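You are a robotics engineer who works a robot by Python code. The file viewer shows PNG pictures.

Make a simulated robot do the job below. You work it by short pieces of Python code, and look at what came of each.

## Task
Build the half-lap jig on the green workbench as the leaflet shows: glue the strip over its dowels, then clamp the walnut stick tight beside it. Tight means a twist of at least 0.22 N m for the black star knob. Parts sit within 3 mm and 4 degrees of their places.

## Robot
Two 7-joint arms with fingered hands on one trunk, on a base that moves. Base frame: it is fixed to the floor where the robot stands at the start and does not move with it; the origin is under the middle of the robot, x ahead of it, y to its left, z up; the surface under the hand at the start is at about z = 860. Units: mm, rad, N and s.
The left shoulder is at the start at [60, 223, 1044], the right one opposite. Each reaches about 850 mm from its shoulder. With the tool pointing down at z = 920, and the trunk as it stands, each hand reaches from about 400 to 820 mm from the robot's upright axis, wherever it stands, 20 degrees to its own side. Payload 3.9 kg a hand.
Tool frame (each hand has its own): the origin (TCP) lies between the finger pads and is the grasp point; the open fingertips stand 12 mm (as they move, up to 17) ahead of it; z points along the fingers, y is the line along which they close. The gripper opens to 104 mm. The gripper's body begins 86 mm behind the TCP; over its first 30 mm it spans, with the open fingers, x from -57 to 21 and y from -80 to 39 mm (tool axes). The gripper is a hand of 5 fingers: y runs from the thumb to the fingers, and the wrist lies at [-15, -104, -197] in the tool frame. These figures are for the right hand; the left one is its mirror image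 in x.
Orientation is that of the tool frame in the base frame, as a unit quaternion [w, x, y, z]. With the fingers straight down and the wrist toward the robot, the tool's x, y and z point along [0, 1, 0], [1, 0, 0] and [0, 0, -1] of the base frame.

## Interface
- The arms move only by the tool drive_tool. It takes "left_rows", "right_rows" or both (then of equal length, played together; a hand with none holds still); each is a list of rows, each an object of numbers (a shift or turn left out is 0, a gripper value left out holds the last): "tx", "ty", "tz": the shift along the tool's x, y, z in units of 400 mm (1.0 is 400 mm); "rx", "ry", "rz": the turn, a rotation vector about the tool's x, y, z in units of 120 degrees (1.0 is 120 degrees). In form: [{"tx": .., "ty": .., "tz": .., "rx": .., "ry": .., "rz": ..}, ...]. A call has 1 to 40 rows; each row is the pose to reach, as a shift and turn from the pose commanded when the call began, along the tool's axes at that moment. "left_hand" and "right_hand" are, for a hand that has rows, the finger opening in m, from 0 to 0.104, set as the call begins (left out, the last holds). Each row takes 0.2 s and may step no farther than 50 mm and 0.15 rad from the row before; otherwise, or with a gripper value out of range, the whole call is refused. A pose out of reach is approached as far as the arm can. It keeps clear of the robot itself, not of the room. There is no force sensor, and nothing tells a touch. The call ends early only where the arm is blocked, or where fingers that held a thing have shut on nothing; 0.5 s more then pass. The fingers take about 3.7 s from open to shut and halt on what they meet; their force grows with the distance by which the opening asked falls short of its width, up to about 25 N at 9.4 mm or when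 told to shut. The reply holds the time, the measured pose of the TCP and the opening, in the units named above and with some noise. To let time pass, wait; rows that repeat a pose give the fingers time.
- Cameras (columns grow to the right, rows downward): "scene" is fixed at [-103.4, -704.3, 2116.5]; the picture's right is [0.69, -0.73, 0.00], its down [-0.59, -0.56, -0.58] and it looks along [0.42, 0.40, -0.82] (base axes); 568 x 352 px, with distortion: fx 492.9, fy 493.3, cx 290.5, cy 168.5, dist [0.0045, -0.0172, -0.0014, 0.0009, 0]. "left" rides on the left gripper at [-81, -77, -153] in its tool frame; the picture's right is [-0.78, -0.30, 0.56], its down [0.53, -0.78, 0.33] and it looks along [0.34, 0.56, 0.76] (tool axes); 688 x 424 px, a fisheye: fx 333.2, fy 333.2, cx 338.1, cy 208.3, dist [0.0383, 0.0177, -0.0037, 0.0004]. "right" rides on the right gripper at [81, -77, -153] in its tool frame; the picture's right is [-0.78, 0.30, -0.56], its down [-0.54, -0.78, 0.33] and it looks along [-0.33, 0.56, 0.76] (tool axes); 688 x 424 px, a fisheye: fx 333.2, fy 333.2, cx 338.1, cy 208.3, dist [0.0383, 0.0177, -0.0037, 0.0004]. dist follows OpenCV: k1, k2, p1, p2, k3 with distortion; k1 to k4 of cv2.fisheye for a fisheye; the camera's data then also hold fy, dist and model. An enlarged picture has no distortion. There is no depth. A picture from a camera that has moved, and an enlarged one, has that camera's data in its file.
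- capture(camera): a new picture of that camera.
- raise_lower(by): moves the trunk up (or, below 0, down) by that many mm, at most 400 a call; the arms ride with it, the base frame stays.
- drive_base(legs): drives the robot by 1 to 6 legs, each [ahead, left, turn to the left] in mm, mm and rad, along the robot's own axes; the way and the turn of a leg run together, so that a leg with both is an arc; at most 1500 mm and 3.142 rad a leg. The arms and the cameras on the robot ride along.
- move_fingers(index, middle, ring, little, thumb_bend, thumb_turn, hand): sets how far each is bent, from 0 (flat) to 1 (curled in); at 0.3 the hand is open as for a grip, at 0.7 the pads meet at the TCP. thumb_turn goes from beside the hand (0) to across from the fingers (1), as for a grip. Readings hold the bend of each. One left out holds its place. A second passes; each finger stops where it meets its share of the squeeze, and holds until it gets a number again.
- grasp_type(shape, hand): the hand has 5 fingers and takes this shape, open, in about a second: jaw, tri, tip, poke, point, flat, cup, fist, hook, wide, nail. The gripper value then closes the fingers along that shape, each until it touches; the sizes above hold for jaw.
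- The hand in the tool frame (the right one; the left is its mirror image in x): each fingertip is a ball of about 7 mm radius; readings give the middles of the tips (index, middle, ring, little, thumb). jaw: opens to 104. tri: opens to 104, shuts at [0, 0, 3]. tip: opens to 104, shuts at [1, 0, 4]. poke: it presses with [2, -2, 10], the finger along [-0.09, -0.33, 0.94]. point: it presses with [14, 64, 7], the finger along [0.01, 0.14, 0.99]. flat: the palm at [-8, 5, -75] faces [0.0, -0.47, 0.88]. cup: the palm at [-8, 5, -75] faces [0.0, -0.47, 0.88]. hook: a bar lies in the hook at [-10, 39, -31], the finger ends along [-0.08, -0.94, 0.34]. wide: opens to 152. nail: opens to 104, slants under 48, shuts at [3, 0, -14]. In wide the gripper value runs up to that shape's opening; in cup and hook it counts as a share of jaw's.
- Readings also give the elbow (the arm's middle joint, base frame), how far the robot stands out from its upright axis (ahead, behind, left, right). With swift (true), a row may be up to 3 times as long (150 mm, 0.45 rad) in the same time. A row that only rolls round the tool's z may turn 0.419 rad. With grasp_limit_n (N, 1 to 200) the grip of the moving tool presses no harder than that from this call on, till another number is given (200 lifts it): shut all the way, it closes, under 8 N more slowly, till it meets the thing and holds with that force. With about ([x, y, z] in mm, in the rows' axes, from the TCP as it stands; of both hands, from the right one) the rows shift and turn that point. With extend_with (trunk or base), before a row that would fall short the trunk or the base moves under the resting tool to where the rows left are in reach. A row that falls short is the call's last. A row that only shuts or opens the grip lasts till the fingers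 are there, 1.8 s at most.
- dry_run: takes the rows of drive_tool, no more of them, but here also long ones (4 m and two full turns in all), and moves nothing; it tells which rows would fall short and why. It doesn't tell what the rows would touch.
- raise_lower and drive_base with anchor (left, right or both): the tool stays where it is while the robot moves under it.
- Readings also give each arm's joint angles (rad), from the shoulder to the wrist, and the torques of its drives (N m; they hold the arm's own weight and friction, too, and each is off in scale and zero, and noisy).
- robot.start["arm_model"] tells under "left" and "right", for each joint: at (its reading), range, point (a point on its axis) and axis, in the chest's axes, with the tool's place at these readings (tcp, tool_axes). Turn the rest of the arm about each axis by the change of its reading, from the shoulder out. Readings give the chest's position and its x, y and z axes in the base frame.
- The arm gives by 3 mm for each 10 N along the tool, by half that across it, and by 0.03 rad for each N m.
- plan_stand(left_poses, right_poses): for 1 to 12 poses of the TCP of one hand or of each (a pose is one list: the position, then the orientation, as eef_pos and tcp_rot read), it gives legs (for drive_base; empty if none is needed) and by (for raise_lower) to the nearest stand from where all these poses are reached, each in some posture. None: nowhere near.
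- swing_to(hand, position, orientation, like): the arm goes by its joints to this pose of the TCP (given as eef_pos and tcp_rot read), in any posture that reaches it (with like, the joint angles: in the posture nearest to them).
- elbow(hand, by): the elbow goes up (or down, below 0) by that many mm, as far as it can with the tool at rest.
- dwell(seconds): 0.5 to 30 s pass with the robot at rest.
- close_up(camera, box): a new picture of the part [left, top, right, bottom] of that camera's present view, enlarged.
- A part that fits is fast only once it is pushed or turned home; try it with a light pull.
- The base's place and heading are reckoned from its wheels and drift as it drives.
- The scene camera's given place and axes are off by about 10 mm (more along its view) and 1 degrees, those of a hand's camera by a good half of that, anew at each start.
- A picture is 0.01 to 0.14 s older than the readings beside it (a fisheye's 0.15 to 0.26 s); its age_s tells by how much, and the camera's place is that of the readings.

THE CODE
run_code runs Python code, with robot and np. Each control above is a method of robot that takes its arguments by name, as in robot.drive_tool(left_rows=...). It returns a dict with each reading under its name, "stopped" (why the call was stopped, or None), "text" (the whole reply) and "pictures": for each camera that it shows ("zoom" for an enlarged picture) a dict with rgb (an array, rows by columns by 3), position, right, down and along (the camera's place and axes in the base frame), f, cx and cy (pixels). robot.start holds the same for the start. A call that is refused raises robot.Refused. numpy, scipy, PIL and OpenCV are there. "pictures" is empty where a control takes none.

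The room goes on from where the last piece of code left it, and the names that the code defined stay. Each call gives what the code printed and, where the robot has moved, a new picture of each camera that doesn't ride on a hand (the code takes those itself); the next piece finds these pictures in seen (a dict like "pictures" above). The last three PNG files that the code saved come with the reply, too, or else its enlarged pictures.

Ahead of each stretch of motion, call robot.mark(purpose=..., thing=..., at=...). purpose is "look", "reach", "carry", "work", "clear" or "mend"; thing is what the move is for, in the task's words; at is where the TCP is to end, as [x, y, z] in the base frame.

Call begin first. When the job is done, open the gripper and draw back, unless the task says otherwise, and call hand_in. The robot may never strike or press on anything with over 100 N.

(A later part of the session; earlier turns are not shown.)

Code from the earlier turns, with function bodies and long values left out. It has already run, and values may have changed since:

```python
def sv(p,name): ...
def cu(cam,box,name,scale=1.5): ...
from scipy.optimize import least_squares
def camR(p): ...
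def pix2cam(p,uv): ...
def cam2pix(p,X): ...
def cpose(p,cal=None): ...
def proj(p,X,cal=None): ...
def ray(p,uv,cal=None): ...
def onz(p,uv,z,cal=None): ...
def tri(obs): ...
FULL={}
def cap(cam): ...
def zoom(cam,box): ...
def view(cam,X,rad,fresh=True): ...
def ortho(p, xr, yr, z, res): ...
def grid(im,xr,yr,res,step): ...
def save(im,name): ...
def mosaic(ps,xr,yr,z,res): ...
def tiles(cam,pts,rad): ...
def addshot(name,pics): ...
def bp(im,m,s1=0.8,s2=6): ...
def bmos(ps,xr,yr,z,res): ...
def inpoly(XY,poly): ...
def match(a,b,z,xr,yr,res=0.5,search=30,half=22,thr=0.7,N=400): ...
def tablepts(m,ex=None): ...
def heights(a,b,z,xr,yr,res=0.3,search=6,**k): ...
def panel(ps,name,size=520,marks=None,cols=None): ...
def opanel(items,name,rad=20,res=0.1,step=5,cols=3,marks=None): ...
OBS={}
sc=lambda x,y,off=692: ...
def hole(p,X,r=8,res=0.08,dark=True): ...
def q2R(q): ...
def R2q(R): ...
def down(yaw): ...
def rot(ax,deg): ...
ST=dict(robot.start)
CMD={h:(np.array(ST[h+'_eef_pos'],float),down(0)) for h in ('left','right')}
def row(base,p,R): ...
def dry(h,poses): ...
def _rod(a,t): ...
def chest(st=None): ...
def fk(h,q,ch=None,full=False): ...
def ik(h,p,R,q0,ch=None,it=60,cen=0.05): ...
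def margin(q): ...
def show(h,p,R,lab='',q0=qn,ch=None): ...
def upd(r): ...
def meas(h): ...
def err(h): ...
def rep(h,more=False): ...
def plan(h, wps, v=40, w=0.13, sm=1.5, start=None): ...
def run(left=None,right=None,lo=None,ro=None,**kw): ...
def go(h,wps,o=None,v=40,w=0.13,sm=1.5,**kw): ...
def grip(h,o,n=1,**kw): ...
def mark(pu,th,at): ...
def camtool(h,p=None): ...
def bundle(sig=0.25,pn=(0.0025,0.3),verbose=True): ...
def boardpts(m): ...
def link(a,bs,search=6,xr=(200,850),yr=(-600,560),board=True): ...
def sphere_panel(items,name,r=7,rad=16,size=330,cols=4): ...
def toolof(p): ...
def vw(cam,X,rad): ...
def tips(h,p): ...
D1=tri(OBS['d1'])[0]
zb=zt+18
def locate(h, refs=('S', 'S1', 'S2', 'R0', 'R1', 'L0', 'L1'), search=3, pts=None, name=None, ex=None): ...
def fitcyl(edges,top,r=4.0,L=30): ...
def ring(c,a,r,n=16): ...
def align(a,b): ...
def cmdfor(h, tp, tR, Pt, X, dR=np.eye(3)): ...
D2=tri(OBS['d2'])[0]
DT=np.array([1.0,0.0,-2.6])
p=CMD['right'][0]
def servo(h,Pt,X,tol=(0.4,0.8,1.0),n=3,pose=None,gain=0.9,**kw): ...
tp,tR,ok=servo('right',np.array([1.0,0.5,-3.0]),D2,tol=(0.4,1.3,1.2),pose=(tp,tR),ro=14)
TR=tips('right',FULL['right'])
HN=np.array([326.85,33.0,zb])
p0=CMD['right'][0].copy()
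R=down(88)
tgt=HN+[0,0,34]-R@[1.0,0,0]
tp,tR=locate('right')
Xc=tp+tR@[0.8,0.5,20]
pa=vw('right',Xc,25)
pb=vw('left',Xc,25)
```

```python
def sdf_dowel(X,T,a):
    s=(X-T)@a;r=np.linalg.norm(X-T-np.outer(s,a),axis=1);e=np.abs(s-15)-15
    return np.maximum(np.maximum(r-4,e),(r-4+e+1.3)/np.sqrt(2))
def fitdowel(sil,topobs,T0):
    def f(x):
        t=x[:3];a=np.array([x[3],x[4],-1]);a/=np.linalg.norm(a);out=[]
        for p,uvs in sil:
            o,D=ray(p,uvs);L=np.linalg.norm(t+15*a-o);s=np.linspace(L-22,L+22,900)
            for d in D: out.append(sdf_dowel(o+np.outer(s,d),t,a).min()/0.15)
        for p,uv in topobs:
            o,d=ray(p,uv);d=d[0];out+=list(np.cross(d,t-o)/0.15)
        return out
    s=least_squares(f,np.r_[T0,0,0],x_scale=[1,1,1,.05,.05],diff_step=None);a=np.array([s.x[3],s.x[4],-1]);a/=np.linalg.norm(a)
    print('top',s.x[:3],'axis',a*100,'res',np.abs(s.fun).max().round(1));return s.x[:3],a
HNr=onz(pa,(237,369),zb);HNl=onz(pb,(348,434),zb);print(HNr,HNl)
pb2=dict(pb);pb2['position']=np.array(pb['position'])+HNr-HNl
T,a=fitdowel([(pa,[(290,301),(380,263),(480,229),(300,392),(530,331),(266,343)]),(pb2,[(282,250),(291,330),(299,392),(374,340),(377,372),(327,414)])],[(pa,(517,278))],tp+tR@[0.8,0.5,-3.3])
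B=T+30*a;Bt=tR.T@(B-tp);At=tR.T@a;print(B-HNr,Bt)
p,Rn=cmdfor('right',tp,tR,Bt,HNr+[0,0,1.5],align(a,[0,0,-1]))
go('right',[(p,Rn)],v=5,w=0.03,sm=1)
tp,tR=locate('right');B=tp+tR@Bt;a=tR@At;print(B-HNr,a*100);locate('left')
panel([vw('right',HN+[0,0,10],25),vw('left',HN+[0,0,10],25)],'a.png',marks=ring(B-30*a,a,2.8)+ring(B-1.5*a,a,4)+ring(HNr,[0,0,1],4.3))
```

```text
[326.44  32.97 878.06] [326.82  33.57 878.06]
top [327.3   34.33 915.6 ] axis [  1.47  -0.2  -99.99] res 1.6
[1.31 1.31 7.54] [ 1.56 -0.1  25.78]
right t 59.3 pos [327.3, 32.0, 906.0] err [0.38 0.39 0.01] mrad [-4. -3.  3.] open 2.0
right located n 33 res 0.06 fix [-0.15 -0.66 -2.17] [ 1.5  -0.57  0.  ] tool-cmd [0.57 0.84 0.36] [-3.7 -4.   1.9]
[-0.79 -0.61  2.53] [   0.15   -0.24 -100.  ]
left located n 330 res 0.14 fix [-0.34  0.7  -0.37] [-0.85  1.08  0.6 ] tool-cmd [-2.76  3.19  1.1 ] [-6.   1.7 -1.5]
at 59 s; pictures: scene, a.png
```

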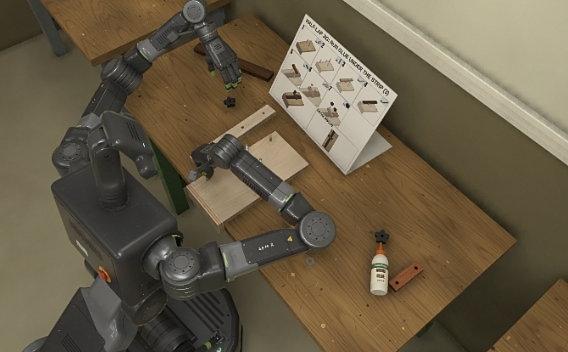

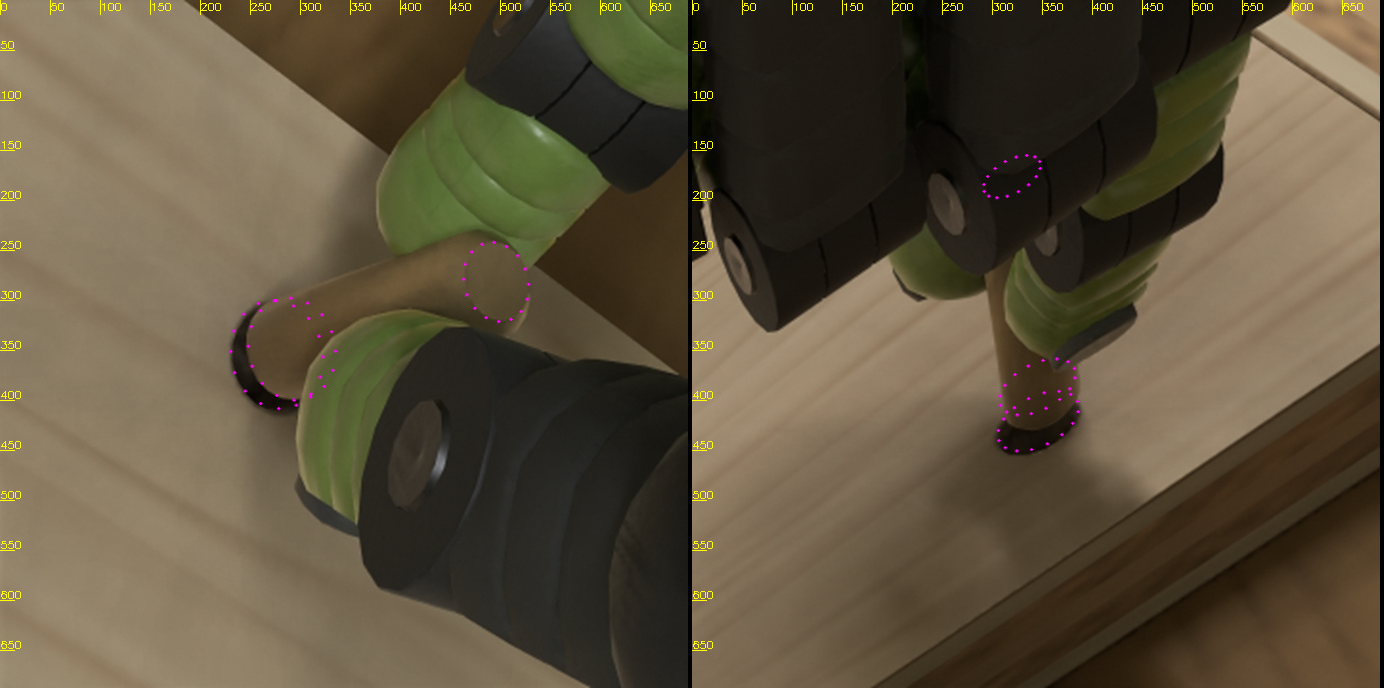

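```python
p=CMD['right'][0]+[0.5,0.4,0]
mark('work','second dowel',p+[0,0,-13])
go('right',[(p+[0,0,-1.5],None),(p+[0,0,-13],None)],v=2.2,sm=1);rep('right',True)
tp,tR=locate('right');B=tp+tR@Bt;a=tR@At;print(B-HNr,a*100);locate('left')
pa,pb=vw('right',HN+[0,0,10],25),vw('left',HN+[0,0,10],25)
panel([pa,pb],'a.png',marks=ring(B-30*a,a,2.8)+ring(HNr,[0,0,1],4.3))
```

```text
right t 60.8 pos [327.3, 32.6, 895.1] err [-0.12  0.59  2.11] mrad [-4. -3.  3.] open 1.7
right t 60.8 pos [327.3, 32.6, 895.1] err [-0.12  0.59  2.11] mrad [-4. -3.  3.] open 1.7
  q [1.611, 0.504, -1.255, 2.208, 1.534, -1.204, 0.162] tq [16.15, 0.55, 7.64, -0.13, -0.17, 0.68, -0.03] 
  tips [[1.0, 9.1, 3.7], [-8.9, -3.0, -56.3], [-24.8, -5.3, -64.2], [-37.2, -6.3, -68.9], [0.7, -9.3, 3.3]] bend [0.68, 1.0, 1.0, 1.0, 0.69, 1.0] chest [23.0, 1.0, 1051.3] base [-0.8, -2.0, -0.002]
right located n 26 res 0.08 fix [ 1.23 -1.25 -0.39] [ 0.91 -0.41  1.1 ] tool-cmd [0.59 0.05 2.74] [-1.8 -6.5  2.1]
[-0.2  -0.96 -8.09] [   0.4    -0.06 -100.  ]
left located n 307 res 0.13 fix [ 0.04  0.51 -0.41] [-1.03  0.99  0.64] tool-cmd [-2.82  3.27  0.91] [-5.8  2.1 -1.4]
at 61 s; pictures: scene, a.png
```

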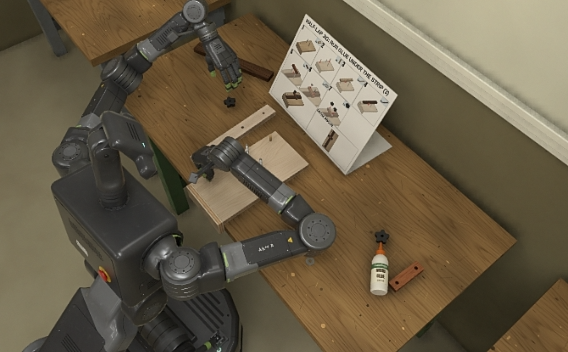

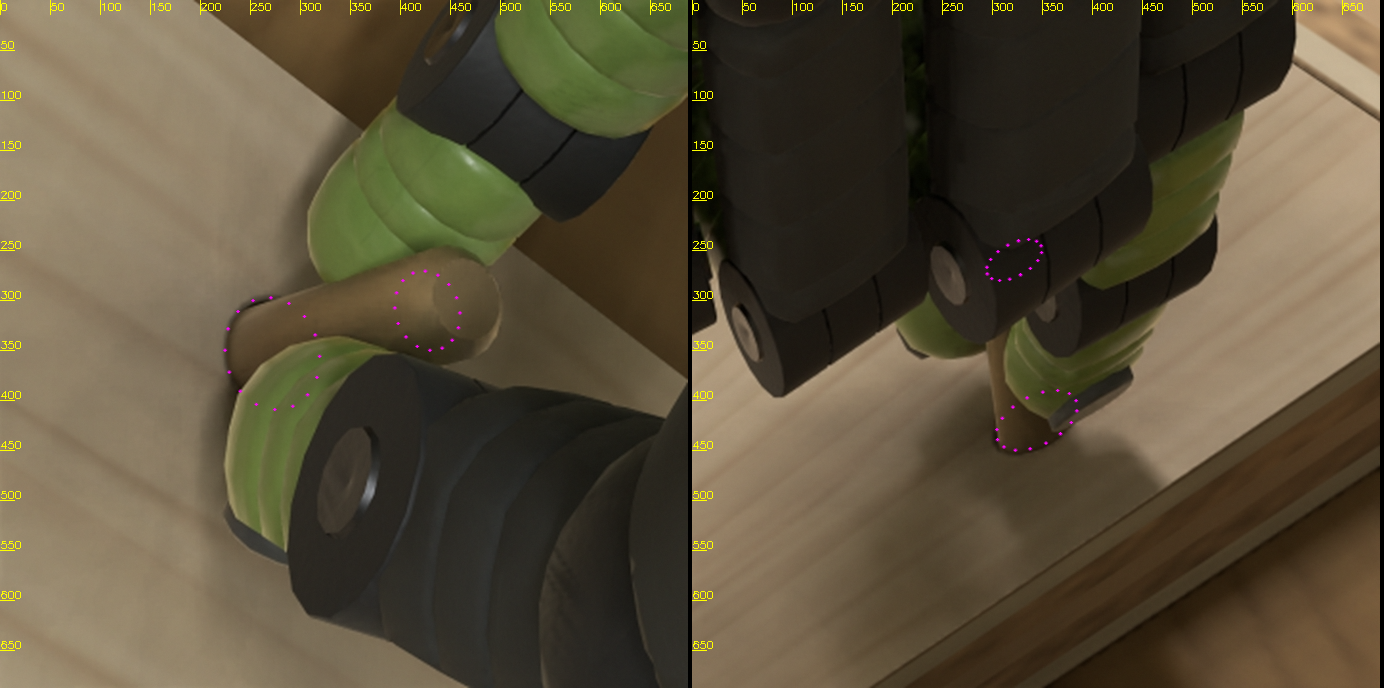

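```python
grip('right',15,1)
R=down(88);tgt=HNr+[0,0,44]-R@[2,-2,0]
mark('work','second dowel',HNr+[0,0,27])
go('right',[(CMD['right'][0]+[0,0,14],None),(tgt,R)],v=10,sm=1)
upd(robot.grasp_type(shape='poke',hand='right'));rep('right',True)
tp,tR=locate('right');locate('left');TR=tips('right',FULL['right'])
pa,pb=vw('right',HN+[0,0,22],28),vw('left',HN+[0,0,22],28)
panel([pa,pb],'a.png',marks=[HNr,HNr+[0,0,25],TR[0],tp+tR@[2,-2,10]])
```

```text
right t 62.6 pos [327.0, 32.3, 893.2] err [-0.42  0.29  0.21] mrad [-6. -3.  3.] open 12.6
right t 63.8 pos [327.6, 35.9, 923.0] err [-0.9   1.    0.94] mrad [-2.  2.  5.] open 12.6
right t 65.4 pos [328.6, 35.0, 923.1] err [0.1  0.1  1.04] mrad [-4.  0.  3.] open 0.0
  q [1.682, 0.485, -1.225, 2.189, 1.597, -1.227, 0.178] tq [17.36, 0.27, 8.75, -0.51, -0.17, 1.01, -0.04] 
  tips [[0.7, 11.9, 5.8], [-8.8, -3.6, -44.7], [-25.3, -6.6, -49.0], [-37.7, -9.3, -56.1], [36.3, 39.6, -31.1]] bend [0.61, 0.92, 0.91, 0.92, 0.0, 0.08] chest [23.0, 0.9, 1051.3] base [-0.8, -2.0, -0.002]
right located n 5 res 0.22 fix [ 0.69 -1.35 -0.94] [2.04 0.44 0.99] tool-cmd [ 0.22 -0.    0.92] [-2.1 -2.5  3.3]
left located n 320 res 0.14 fix [-0.43  0.49 -0.35] [-0.88  1.04  0.63] tool-cmd [-2.78  3.25  1.12] [-6.1  1.5 -1.4]
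at 65 s; pictures: scene, a.png
```

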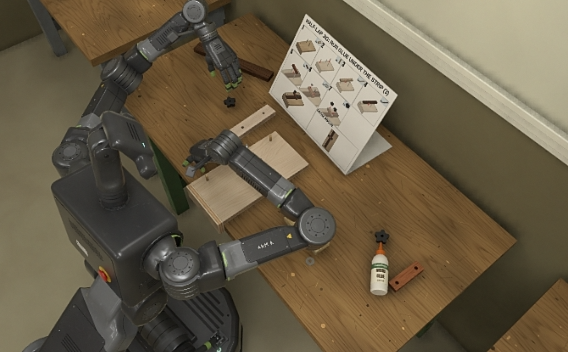

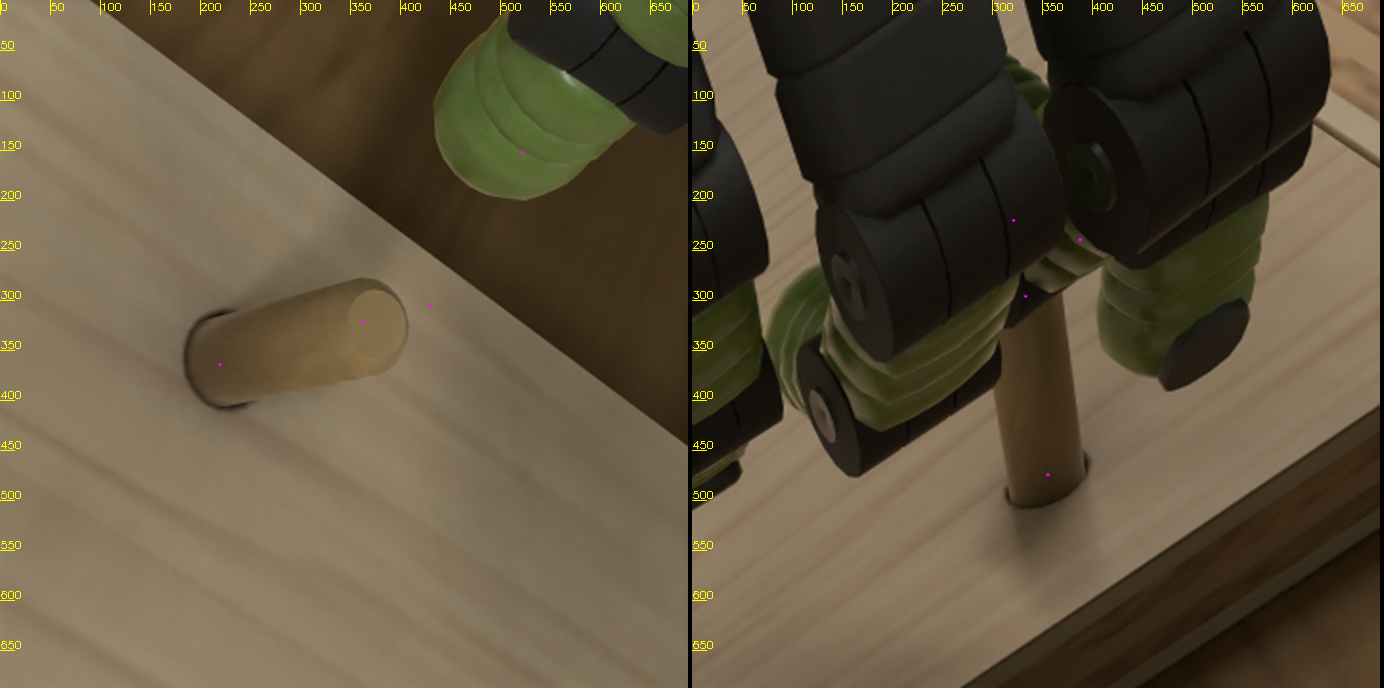

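```python
run(right=[CMD['right']],grasp_limit_n=200);rep('right',True)
tp,tR=locate('right');TR=tips('right',FULL['right'])
pa,pb=vw('right',HN+[0,0,22],28),vw('scene',HN+[0,0,50],70)
panel([pa,pb],'a.png',marks=[HNr,HNr+[0,0,25],TR[0],tp+tR@[2,-2,10]])
```

```text
right t 66.2 pos [328.6, 35.1, 923.0] err [0.1  0.2  0.94] mrad [-4.  0.  3.] open 0.0
  q [1.682, 0.485, -1.225, 2.189, 1.597, -1.227, 0.176] tq [16.93, 0.23, 8.53, -0.76, -0.13, 0.94, 0.0] 
  tips [[4.8, -8.7, -0.6], [-8.7, -4.6, -47.0], [-24.9, -6.6, -55.3], [-36.7, -9.3, -62.3], [16.1, 9.2, -40.2]] bend [0.74, 0.93, 0.95, 0.96, 1.0, 0.84] chest [23.0, 0.9, 1051.3] base [-0.8, -2.0, -0.002]
right located n 8 res 0.08 fix [ 0.69 -1.14 -2.17] [1.88 0.14 0.73] tool-cmd [ 0.03 -0.27  0.66] [-2.1 -2.3  2.5]
at 66 s; pictures: scene, a.png
```

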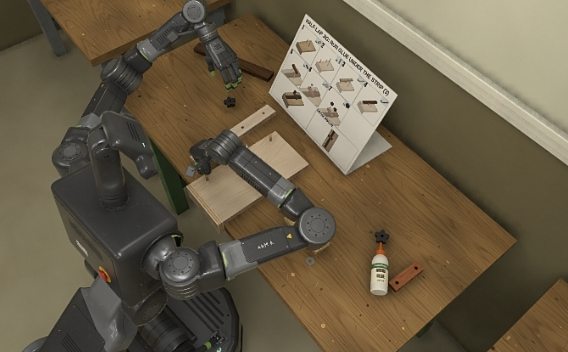

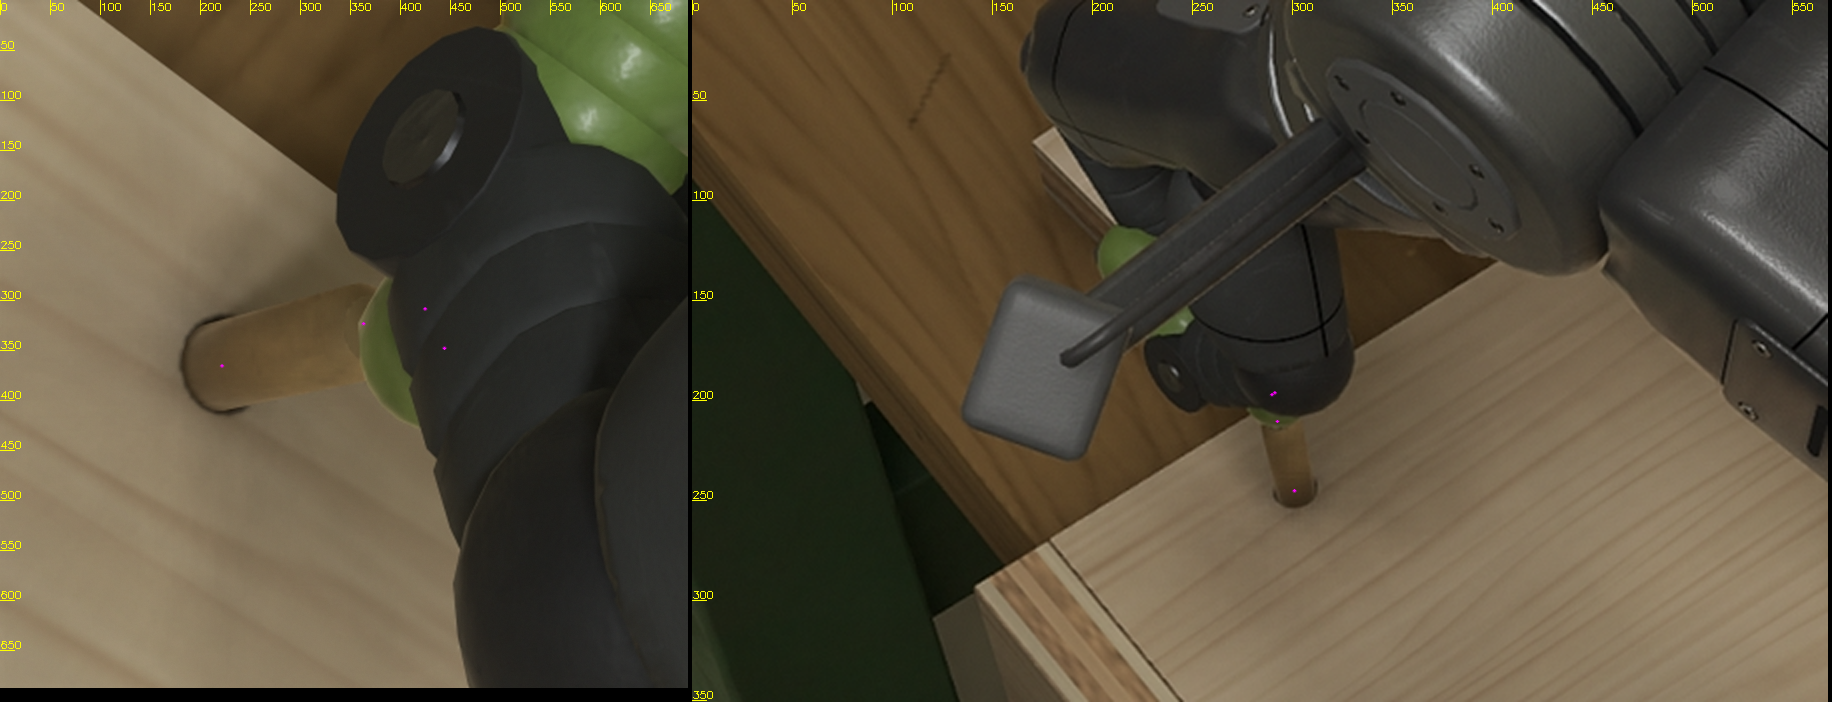

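```python
upd(robot.dwell(seconds=0.5));rep('right',True)
tp,tR=locate('right');TR=tips('right',FULL['right']);locate('left')
pa,pb=vw('right',HN+[0,0,22],45),vw('left',HN+[0,0,40],45)
panel([pa,pb],'a.png',marks=[HNr,HNr+[0,0,25],TR[0]])
```

```text
right t 66.7 pos [328.6, 35.1, 923.0] err [0.1  0.2  0.94] mrad [-4.  0.  3.] open 0.0
  q [1.682, 0.485, -1.225, 2.189, 1.597, -1.227, 0.176] tq [16.99, -0.03, 8.39, -0.63, -0.16, 0.97, -0.04] 
  tips [[2.6, 1.3, 0.8], [-8.7, -4.6, -47.0], [-24.9, -6.6, -55.3], [-36.7, -9.3, -62.3], [11.8, -4.0, -38.6]] bend [0.72, 0.93, 0.95, 0.96, 1.0, 0.92] chest [23.0, 0.9, 1051.3] base [-0.8, -2.0, -0.002]
right located n 10 res 0.12 fix [ 0.72 -1.13 -2.19] [1.9  0.25 0.58] tool-cmd [ 0.04 -0.16  0.51] [-2.1 -2.2  2.5]
left located n 313 res 0.13 fix [-0.34  0.5  -0.34] [-0.87  1.02  0.65] tool-cmd [-2.79  3.22  1.14] [-6.   1.6 -1.4]
at 67 s; pictures: scene, a.png
```

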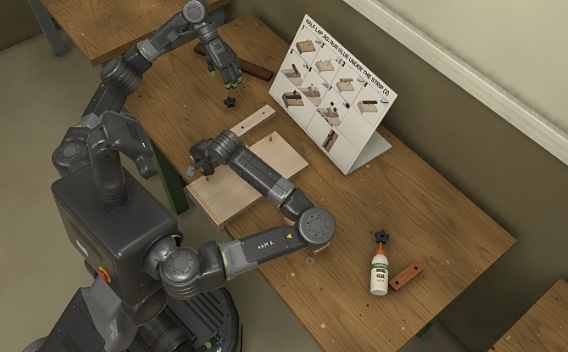

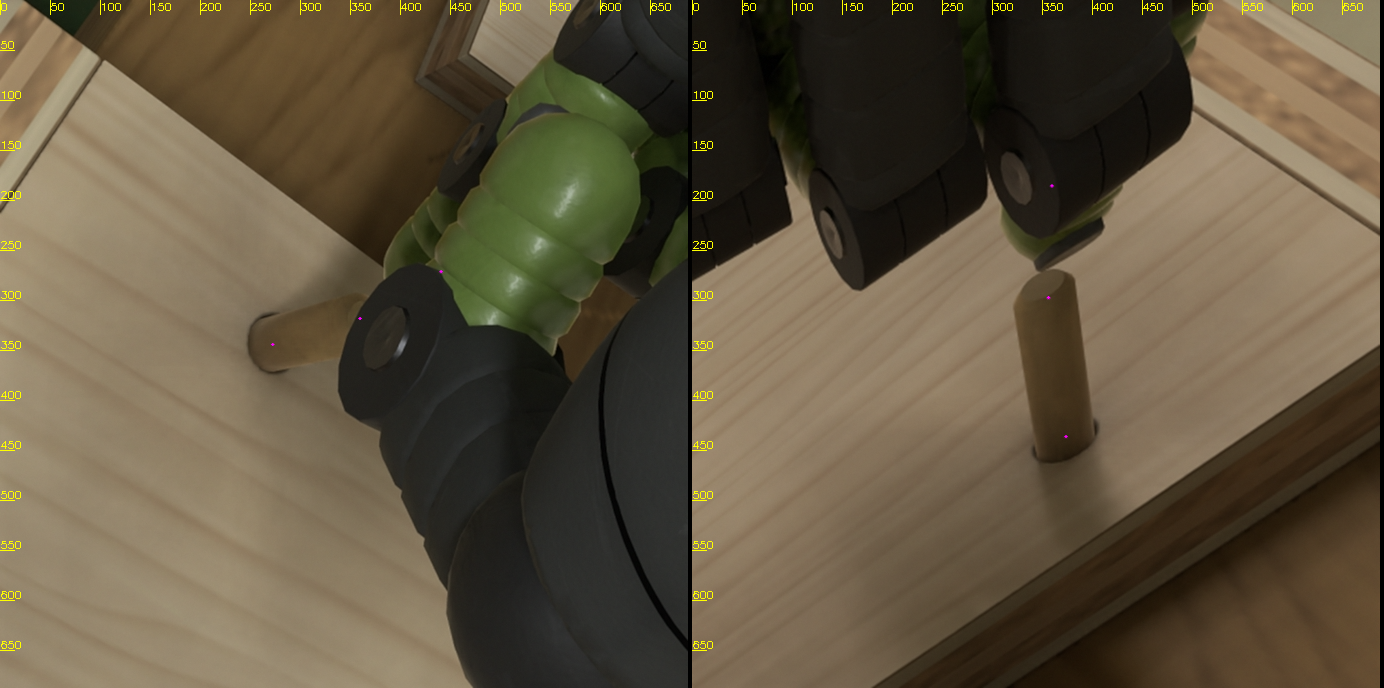

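```python
FD=np.array([-0.09,-0.33,0.94]);FD/=np.linalg.norm(FD)
def pokeR(yaw): R=down(yaw);return align(R@FD,[0,0,-1])@R
IT=np.array([2.6,1.0,1.0]);TN=HNr+[0,-0.5,26.5]
Rp=pokeR(88);p=TN+[0,0,9]-Rp@IT
print(dry('right',[(p,Rp),(p+[0,0,-20],Rp)]))
go('right',[(p,Rp)],v=6,w=0.1,sm=1);rep('right',True)
def pokeview(H,rad=32):
    tp,tR=locate('right');locate('left');TR=tips('right',FULL['right']);print('tip-hole',TR[0]-H)
    pa,pb=vw('right',H+[0,0,20],rad),vw('left',H+[0,0,20],rad)
    panel([pa,pb],'a.png',marks=ring(H,[0,0,1],4.3,8)+ring(H+[0,0,18],[0,0,1],2.7,8)+[TR[0],TR[0]-[0,0,7]]);return tp,tR,pa,pb
tp,tR,pa,pb=pokeview(HNr)
```

```text
every row is in reach
right fingertips at the last pose, as now bent (base frame): [[327.0, 33.0, 894.0], [342.0, 12.0, 936.0], [358.0, 6.0, 941.0], [370.0, 1.0, 946.0], [320.0, 14.0, 930.0]]
right t 68.2 pos [329.0, 31.1, 913.9] err [-0.06 -0.04 -0.04] mrad [-1. -2.  0.] open 0.0
right t 68.2 pos [329.0, 31.1, 913.9] err [-0.06 -0.04 -0.04] mrad [-1. -2.  0.] open 0.0
  q [1.408, 0.688, -1.119, 2.257, 1.627, -0.934, -0.026] tq [15.43, 0.87, 8.45, 0.02, 0.15, 1.32, -0.08] 
  tips [[2.7, 4.0, 2.4], [-8.7, -4.6, -47.0], [-24.9, -6.6, -55.3], [-36.7, -9.3, -62.3], [6.4, -4.3, -40.6]] bend [0.71, 0.93, 0.95, 0.96, 1.0, 1.0] chest [22.8, 0.6, 1051.3] base [-0.8, -2.0, -0.002]
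right located n 55 res 0.08 fix [-2.36 -0.59 -2.29] [0.74 0.85 0.31] tool-cmd [ 0.5  -0.5   0.97] [-4.3 -5.   2.7]
left located n 314 res 0.13 fix [-0.04  0.9  -0.23] [-0.77  0.61  0.6 ] tool-cmd [-2.76  2.66  1.18] [-5.5  2.  -1.1]
tip-hole [ 0.43  2.28 36.12]
at 68 s; pictures: scene, a.png
```

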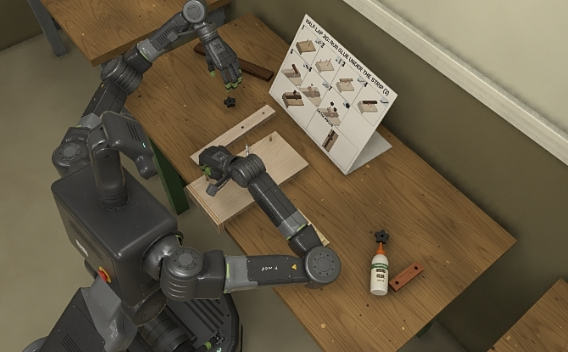

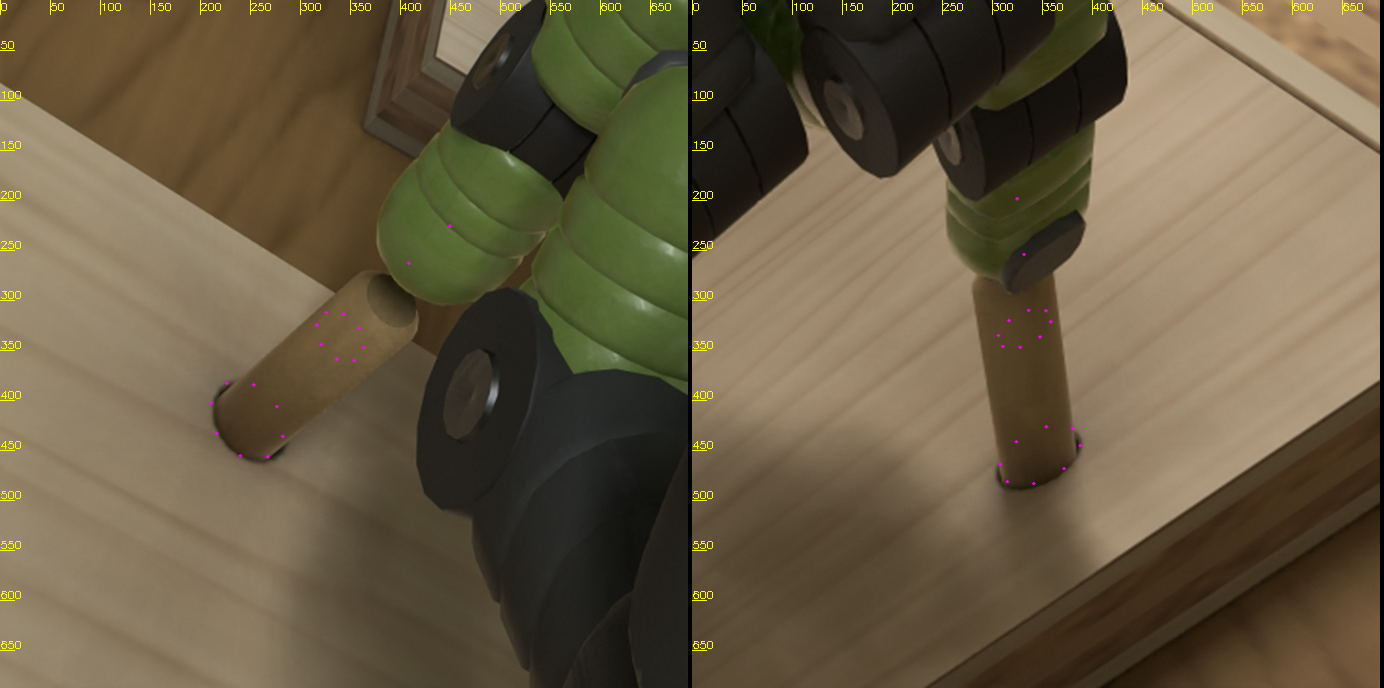

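```python
def force(h,tq0):
    p,R,pts,axs=fk(h,ST[h+'_joint angles'],full=True);J=np.cross(axs,(p-pts)/1000);w=np.array([1,1,1.5,1.5,6,6,8])
    return np.linalg.lstsq(J*w[:,None],(np.array(ST[h+'_joint torques'])-tq0)*w,rcond=None)[0]
tq0=np.array(ST['right_joint torques'])
p=CMD['right'][0]+[-0.3,-2.0,0]
go('right',[(p+[0,0,-1.5],None),(p+[0,0,-9],None)],v=2,sm=1);rep('right',True);print('F',force('right',tq0))
tp,tR,pa,pb=pokeview(HNr)
```

```text
right t 70.1 pos [329.4, 29.9, 908.5] err [0.64 0.76 3.56] mrad [ 1. -4.  2.] open 0.0
right t 70.1 pos [329.4, 29.9, 908.5] err [0.64 0.76 3.56] mrad [ 1. -4.  2.] open 0.0
  q [1.391, 0.696, -1.124, 2.262, 1.614, -0.923, -0.038] tq [12.43, 1.3, 4.15, 0.35, -0.19, -0.56, -0.14] 
  tips [[2.2, 0.6, 3.8], [-8.7, -4.6, -47.0], [-24.9, -6.6, -55.3], [-36.7, -9.3, -62.3], [6.4, -4.3, -40.6]] bend [0.71, 0.93, 0.95, 0.96, 1.0, 1.0] chest [22.4, 0.8, 1051.4] base [-0.8, -2.0, -0.002]
F [ -0.83   0.66 -11.94]
right located n 56 res 0.07 fix [ 0.6   0.44 -0.88] [1.48 0.22 0.42] tool-cmd [0.83 0.33 3.73] [ 2.3 -5.6  2.7]
left located n 334 res 0.13 fix [ 0.08  0.63 -0.43] [-0.75  0.71  0.61] tool-cmd [-2.88  2.83  0.98] [-5.5  1.9 -1.4]
tip-hole [ 0.7  -1.62 27.42]
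at 70 s; pictures: scene, a.png
```

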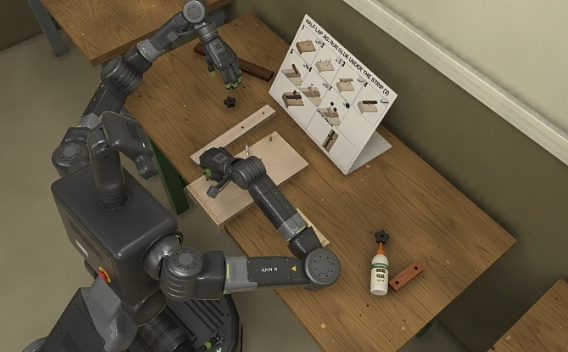

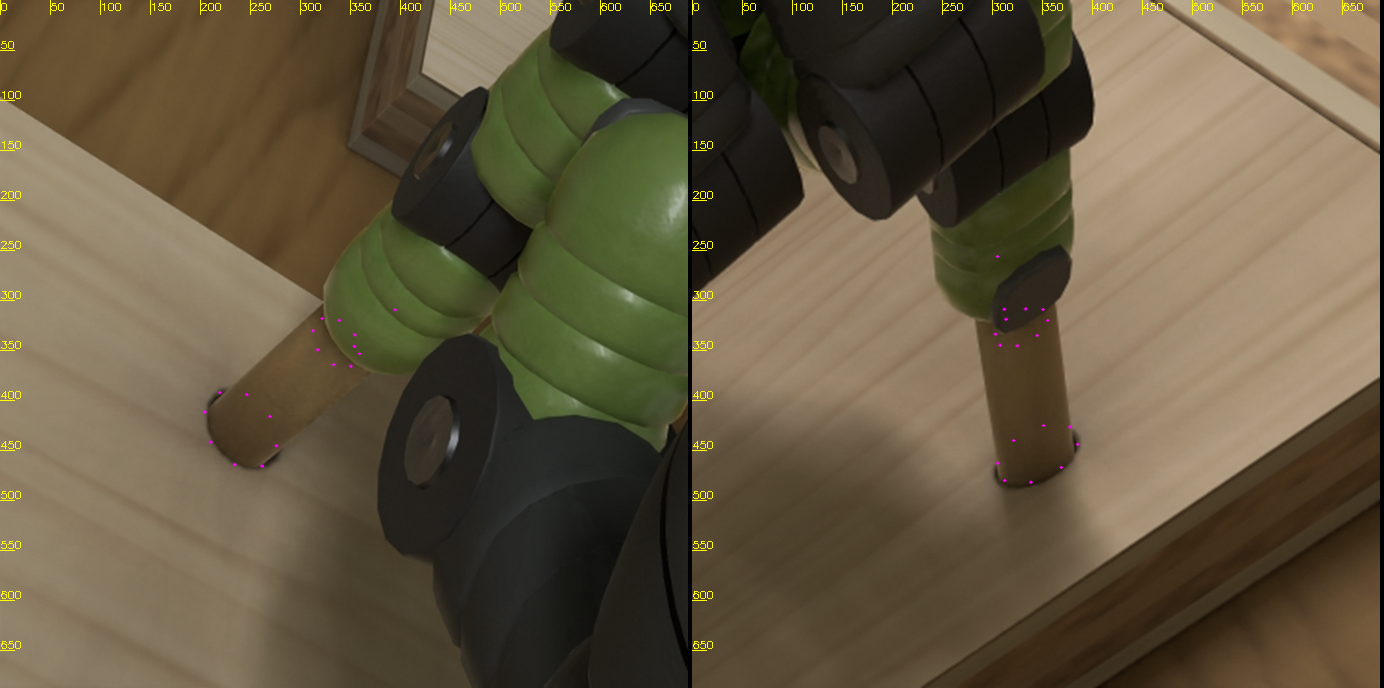

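```python
go('right',[(CMD['right'][0]+[-0.4,0.6,-7],None)],v=2,sm=1);rep('right',True);print('F',force('right',tq0))
tp,tR,pa,pb=pokeview(HNr)
```

```text
right t 71.5 pos [329.5, 29.5, 907.7] err [ 1.14 -0.24  9.76] mrad [12. -4.  1.] open 0.0
right t 71.5 pos [329.5, 29.5, 907.7] err [ 1.14 -0.24  9.76] mrad [12. -4.  1.] open 0.0
  q [1.382, 0.696, -1.124, 2.26, 1.613, -0.915, -0.045] tq [8.76, 2.97, -0.8, 0.39, -0.5, -3.01, -0.34] 
  tips [[2.9, -0.3, 2.0], [-8.7, -4.6, -47.0], [-24.9, -6.6, -55.3], [-36.7, -9.3, -62.3], [6.4, -4.3, -40.6]] bend [0.72, 0.93, 0.95, 0.96, 1.0, 1.0] chest [22.1, -0.5, 1050.6] base [-0.8, -2.0, -0.002]
F [ -1.9   -1.07 -25.18]
no matches
left located n 329 res 0.12 fix [ 0.03  0.67 -0.15] [-0.85  1.51  0.65] tool-cmd [-3.18  3.44  1.02] [-5.4  1.8 -1.4]
tip-hole [-1.72 -2.31 27.32]
at 72 s; pictures: scene, a.png
```

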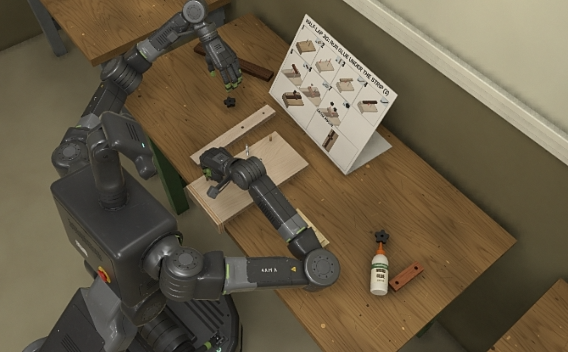

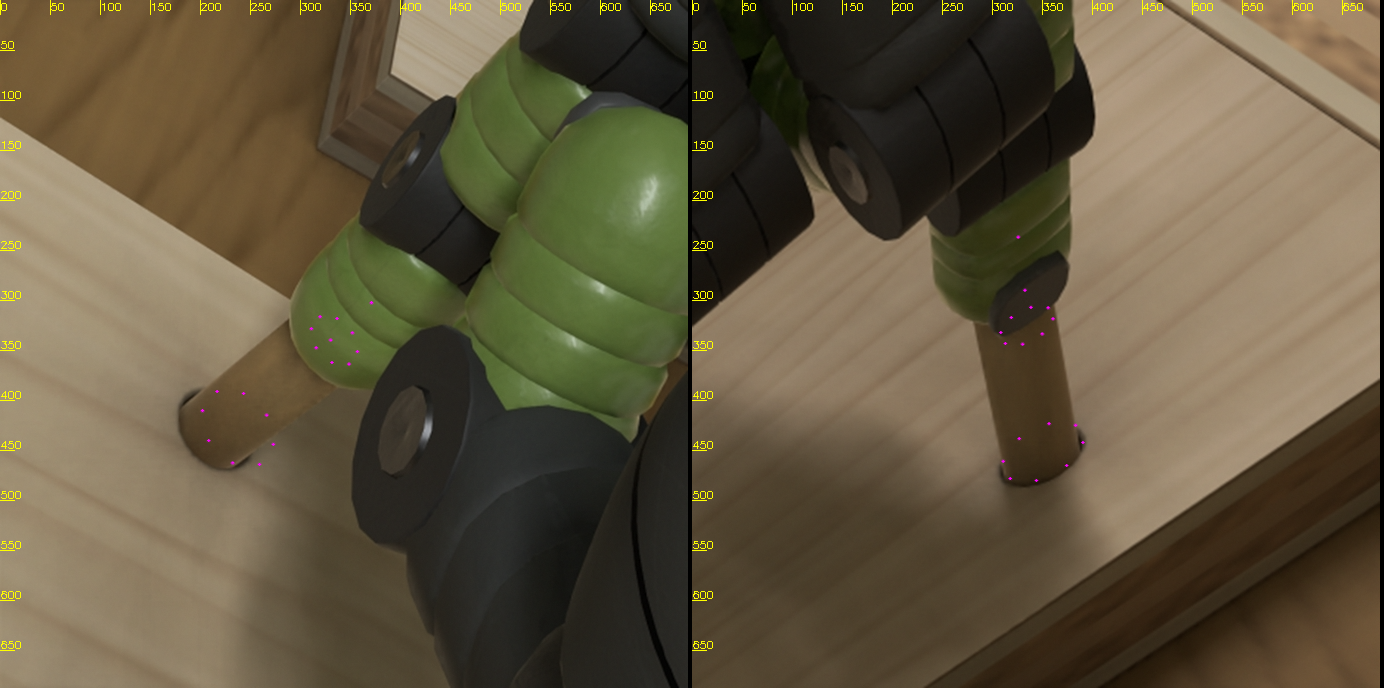

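```python
def pokeview(H,rad=32):
    tp,tR=locate('right',search=7);locate('left');TR=tips('right',FULL['right']);print('tip-hole',TR[0]-H)
    pa,pb=vw('right',H+[0,0,20],rad),vw('left',H+[0,0,20],rad)
    panel([pa,pb],'a.png',marks=ring(H,[0,0,1],4.3,8)+ring(H+[0,0,18],[0,0,1],2.7,8)+[TR[0],TR[0]-[0,0,7]]);return tp,tR,pa,pb
go('right',[(CMD['right'][0]+[-0.5,1.0,-5],None)],v=2,sm=1);rep('right',True);print('F',force('right',tq0))
tp,tR,pa,pb=pokeview(HNr)
```

```text
right t 72.8 pos [329.8, 33.3, 905.5] err [ 1.94  2.56 12.56] mrad [13. -6.  1.] open 0.0
right t 72.8 pos [329.8, 33.3, 905.5] err [ 1.94  2.56 12.56] mrad [13. -6.  1.] open 0.0
  q [1.374, 0.695, -1.126, 2.26, 1.602, -0.908, -0.045] tq [6.97, 3.4, -3.99, 0.74, -0.44, -4.59, -0.4] 
  tips [[2.7, -2.0, 2.2], [-8.7, -4.6, -47.0], [-24.9, -6.6, -55.3], [-36.7, -9.3, -62.3], [6.4, -4.3, -40.6]] bend [0.72, 0.93, 0.95, 0.96, 1.0, 1.0] chest [21.7, 0.0, 1050.6] base [-0.8, -2.0, -0.002]
F [ -3.76  -2.56 -32.94]
right located n 59 res 0.07 fix [1.52 3.12 1.2 ] [-1.13  0.84  0.57] tool-cmd [ 1.97  2.27 12.52] [16.4 -6.2  0.3]
left located n 324 res 0.12 fix [ 0.51  0.54 -0.53] [-1.18  0.82  0.78] tool-cmd [-3.22  3.38  0.98] [-5.5  1.9 -1.5]
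tip-hole [ 0.45 -1.01 24.88]
at 73 s; pictures: scene, a.png
```

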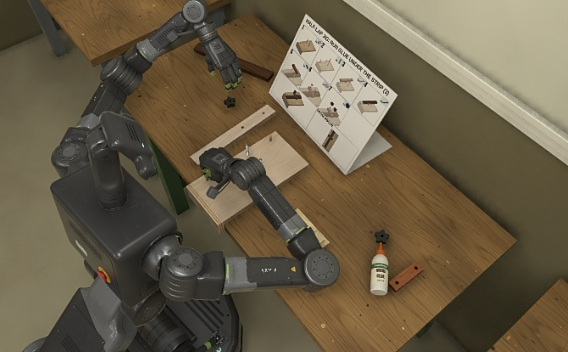

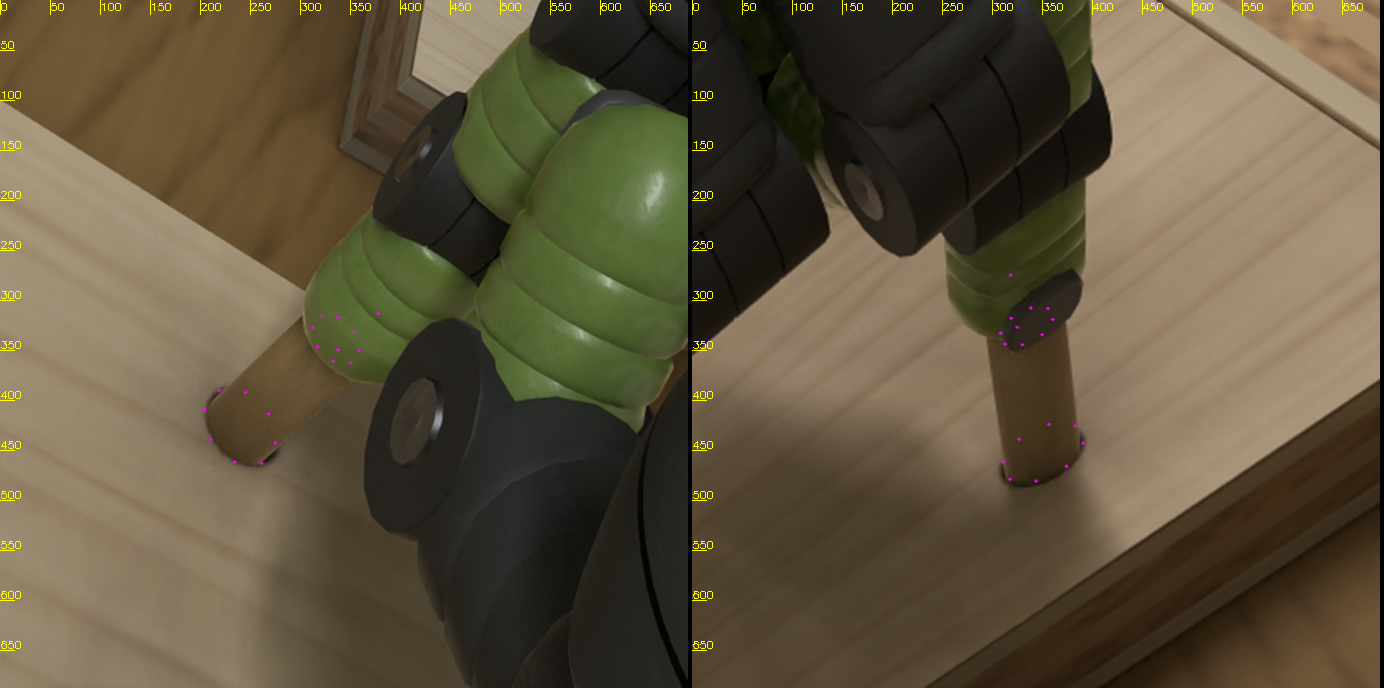

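```python
go('right',[(CMD['right'][0]+[-0.4,0.4,-5],None)],v=2,sm=1);rep('right',True);print('F',force('right',tq0))
tp,tR,pa,pb=pokeview(HNr)
```

```text
right t 74.2 pos [327.7, 33.6, 901.3] err [ 0.24  2.46 13.36] mrad [14. -2. -1.] open 0.0
right t 74.2 pos [327.7, 33.6, 901.3] err [ 0.24  2.46 13.36] mrad [14. -2. -1.] open 0.0
  q [1.365, 0.693, -1.134, 2.262, 1.59, -0.902, -0.045] tq [7.22, 4.53, -4.03, -0.36, -1.04, -4.77, -0.63] 
  tips [[5.2, -6.9, 0.1], [-8.7, -4.6, -47.0], [-24.9, -6.6, -55.3], [-36.7, -9.3, -62.3], [6.4, -4.3, -40.6]] bend [0.73, 0.93, 0.95, 0.96, 1.0, 1.0] chest [22.1, 1.8, 1051.3] base [-0.8, -2.0, -0.002]
F [ -0.95  -3.03 -34.16]
right located n 64 res 0.07 fix [ 0.33 -1.53 -2.34] [1.83 0.19 0.27] tool-cmd [ 0.49  2.1  13.06] [14.5 -4.1  0.7]
left located n 329 res 0.12 fix [-1.6   1.72 -1.44] [-1.07  1.26 -0.14] tool-cmd [-3.04  3.08  1.13] [-5.7  1.6 -1.6]
tip-hole [-4.   -6.07 20.92]
at 75 s; pictures: scene, a.png
```

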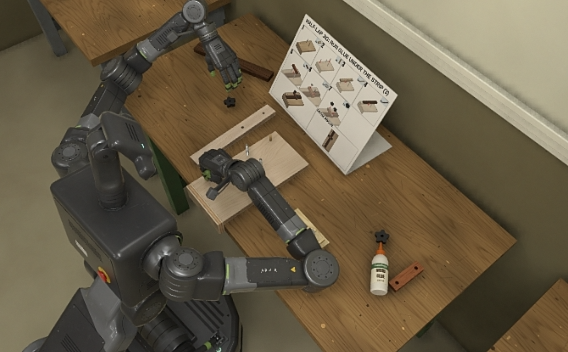

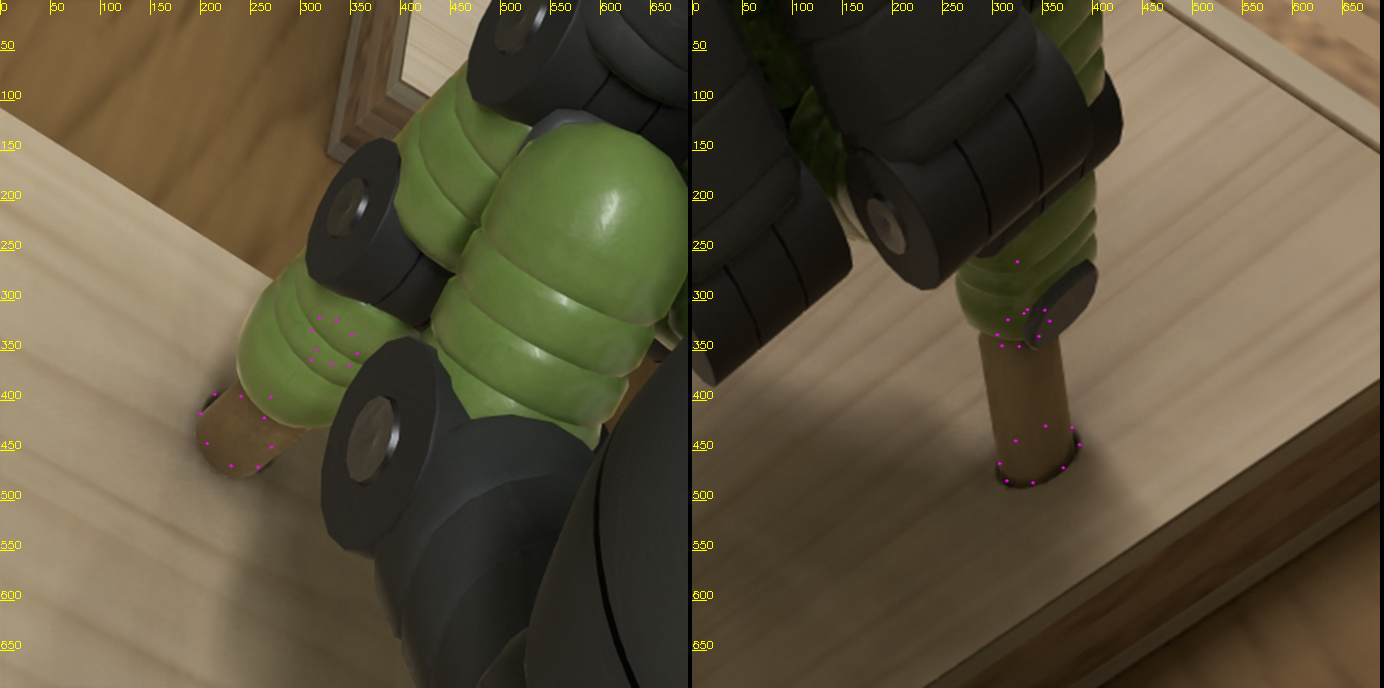

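```python
p=HNr+[0,0,42]-Rp@[2.7,2.5,2.4]
go('right',[(p,None)],v=10,sm=1);rep('right',True)
tp,tR,pa,pb=pokeview(HNr,25)
```

```text
right t 76.1 pos [330.8, 29.6, 923.5] err [ 1.61 -0.16  2.25] mrad [-3.  4.  1.] open 0.0
right t 76.1 pos [330.8, 29.6, 923.5] err [ 1.61 -0.16  2.25] mrad [-3.  4.  1.] open 0.0
  q [1.417, 0.686, -1.098, 2.255, 1.646, -0.949, -0.021] tq [16.08, 0.0, 8.15, 0.48, -0.01, 1.36, 0.01] 
  tips [[2.2, -0.3, 2.7], [-8.7, -4.6, -47.0], [-24.9, -6.6, -55.3], [-36.7, -9.3, -62.3], [6.4, -4.3, -40.6]] bend [0.71, 0.93, 0.95, 0.96, 1.0, 1.0] chest [23.3, 0.2, 1051.2] base [-0.8, -2.0, -0.002]
right located n 73 res 0.07 fix [-0.22 -0.53 -0.04] [ 1.41 -0.03  0.11] tool-cmd [ 1.18 -0.21  0.79] [ 0.4 -1.1  1.6]
left located n 323 res 0.11 fix [-0.1   2.08 -0.33] [-1.4   0.02 -0.97] tool-cmd [-2.6   2.87  1.76] [-4.9  1.9 -1.2]
tip-hole [ 1.52 -2.76 41.54]
at 76 s; pictures: scene, a.png
```

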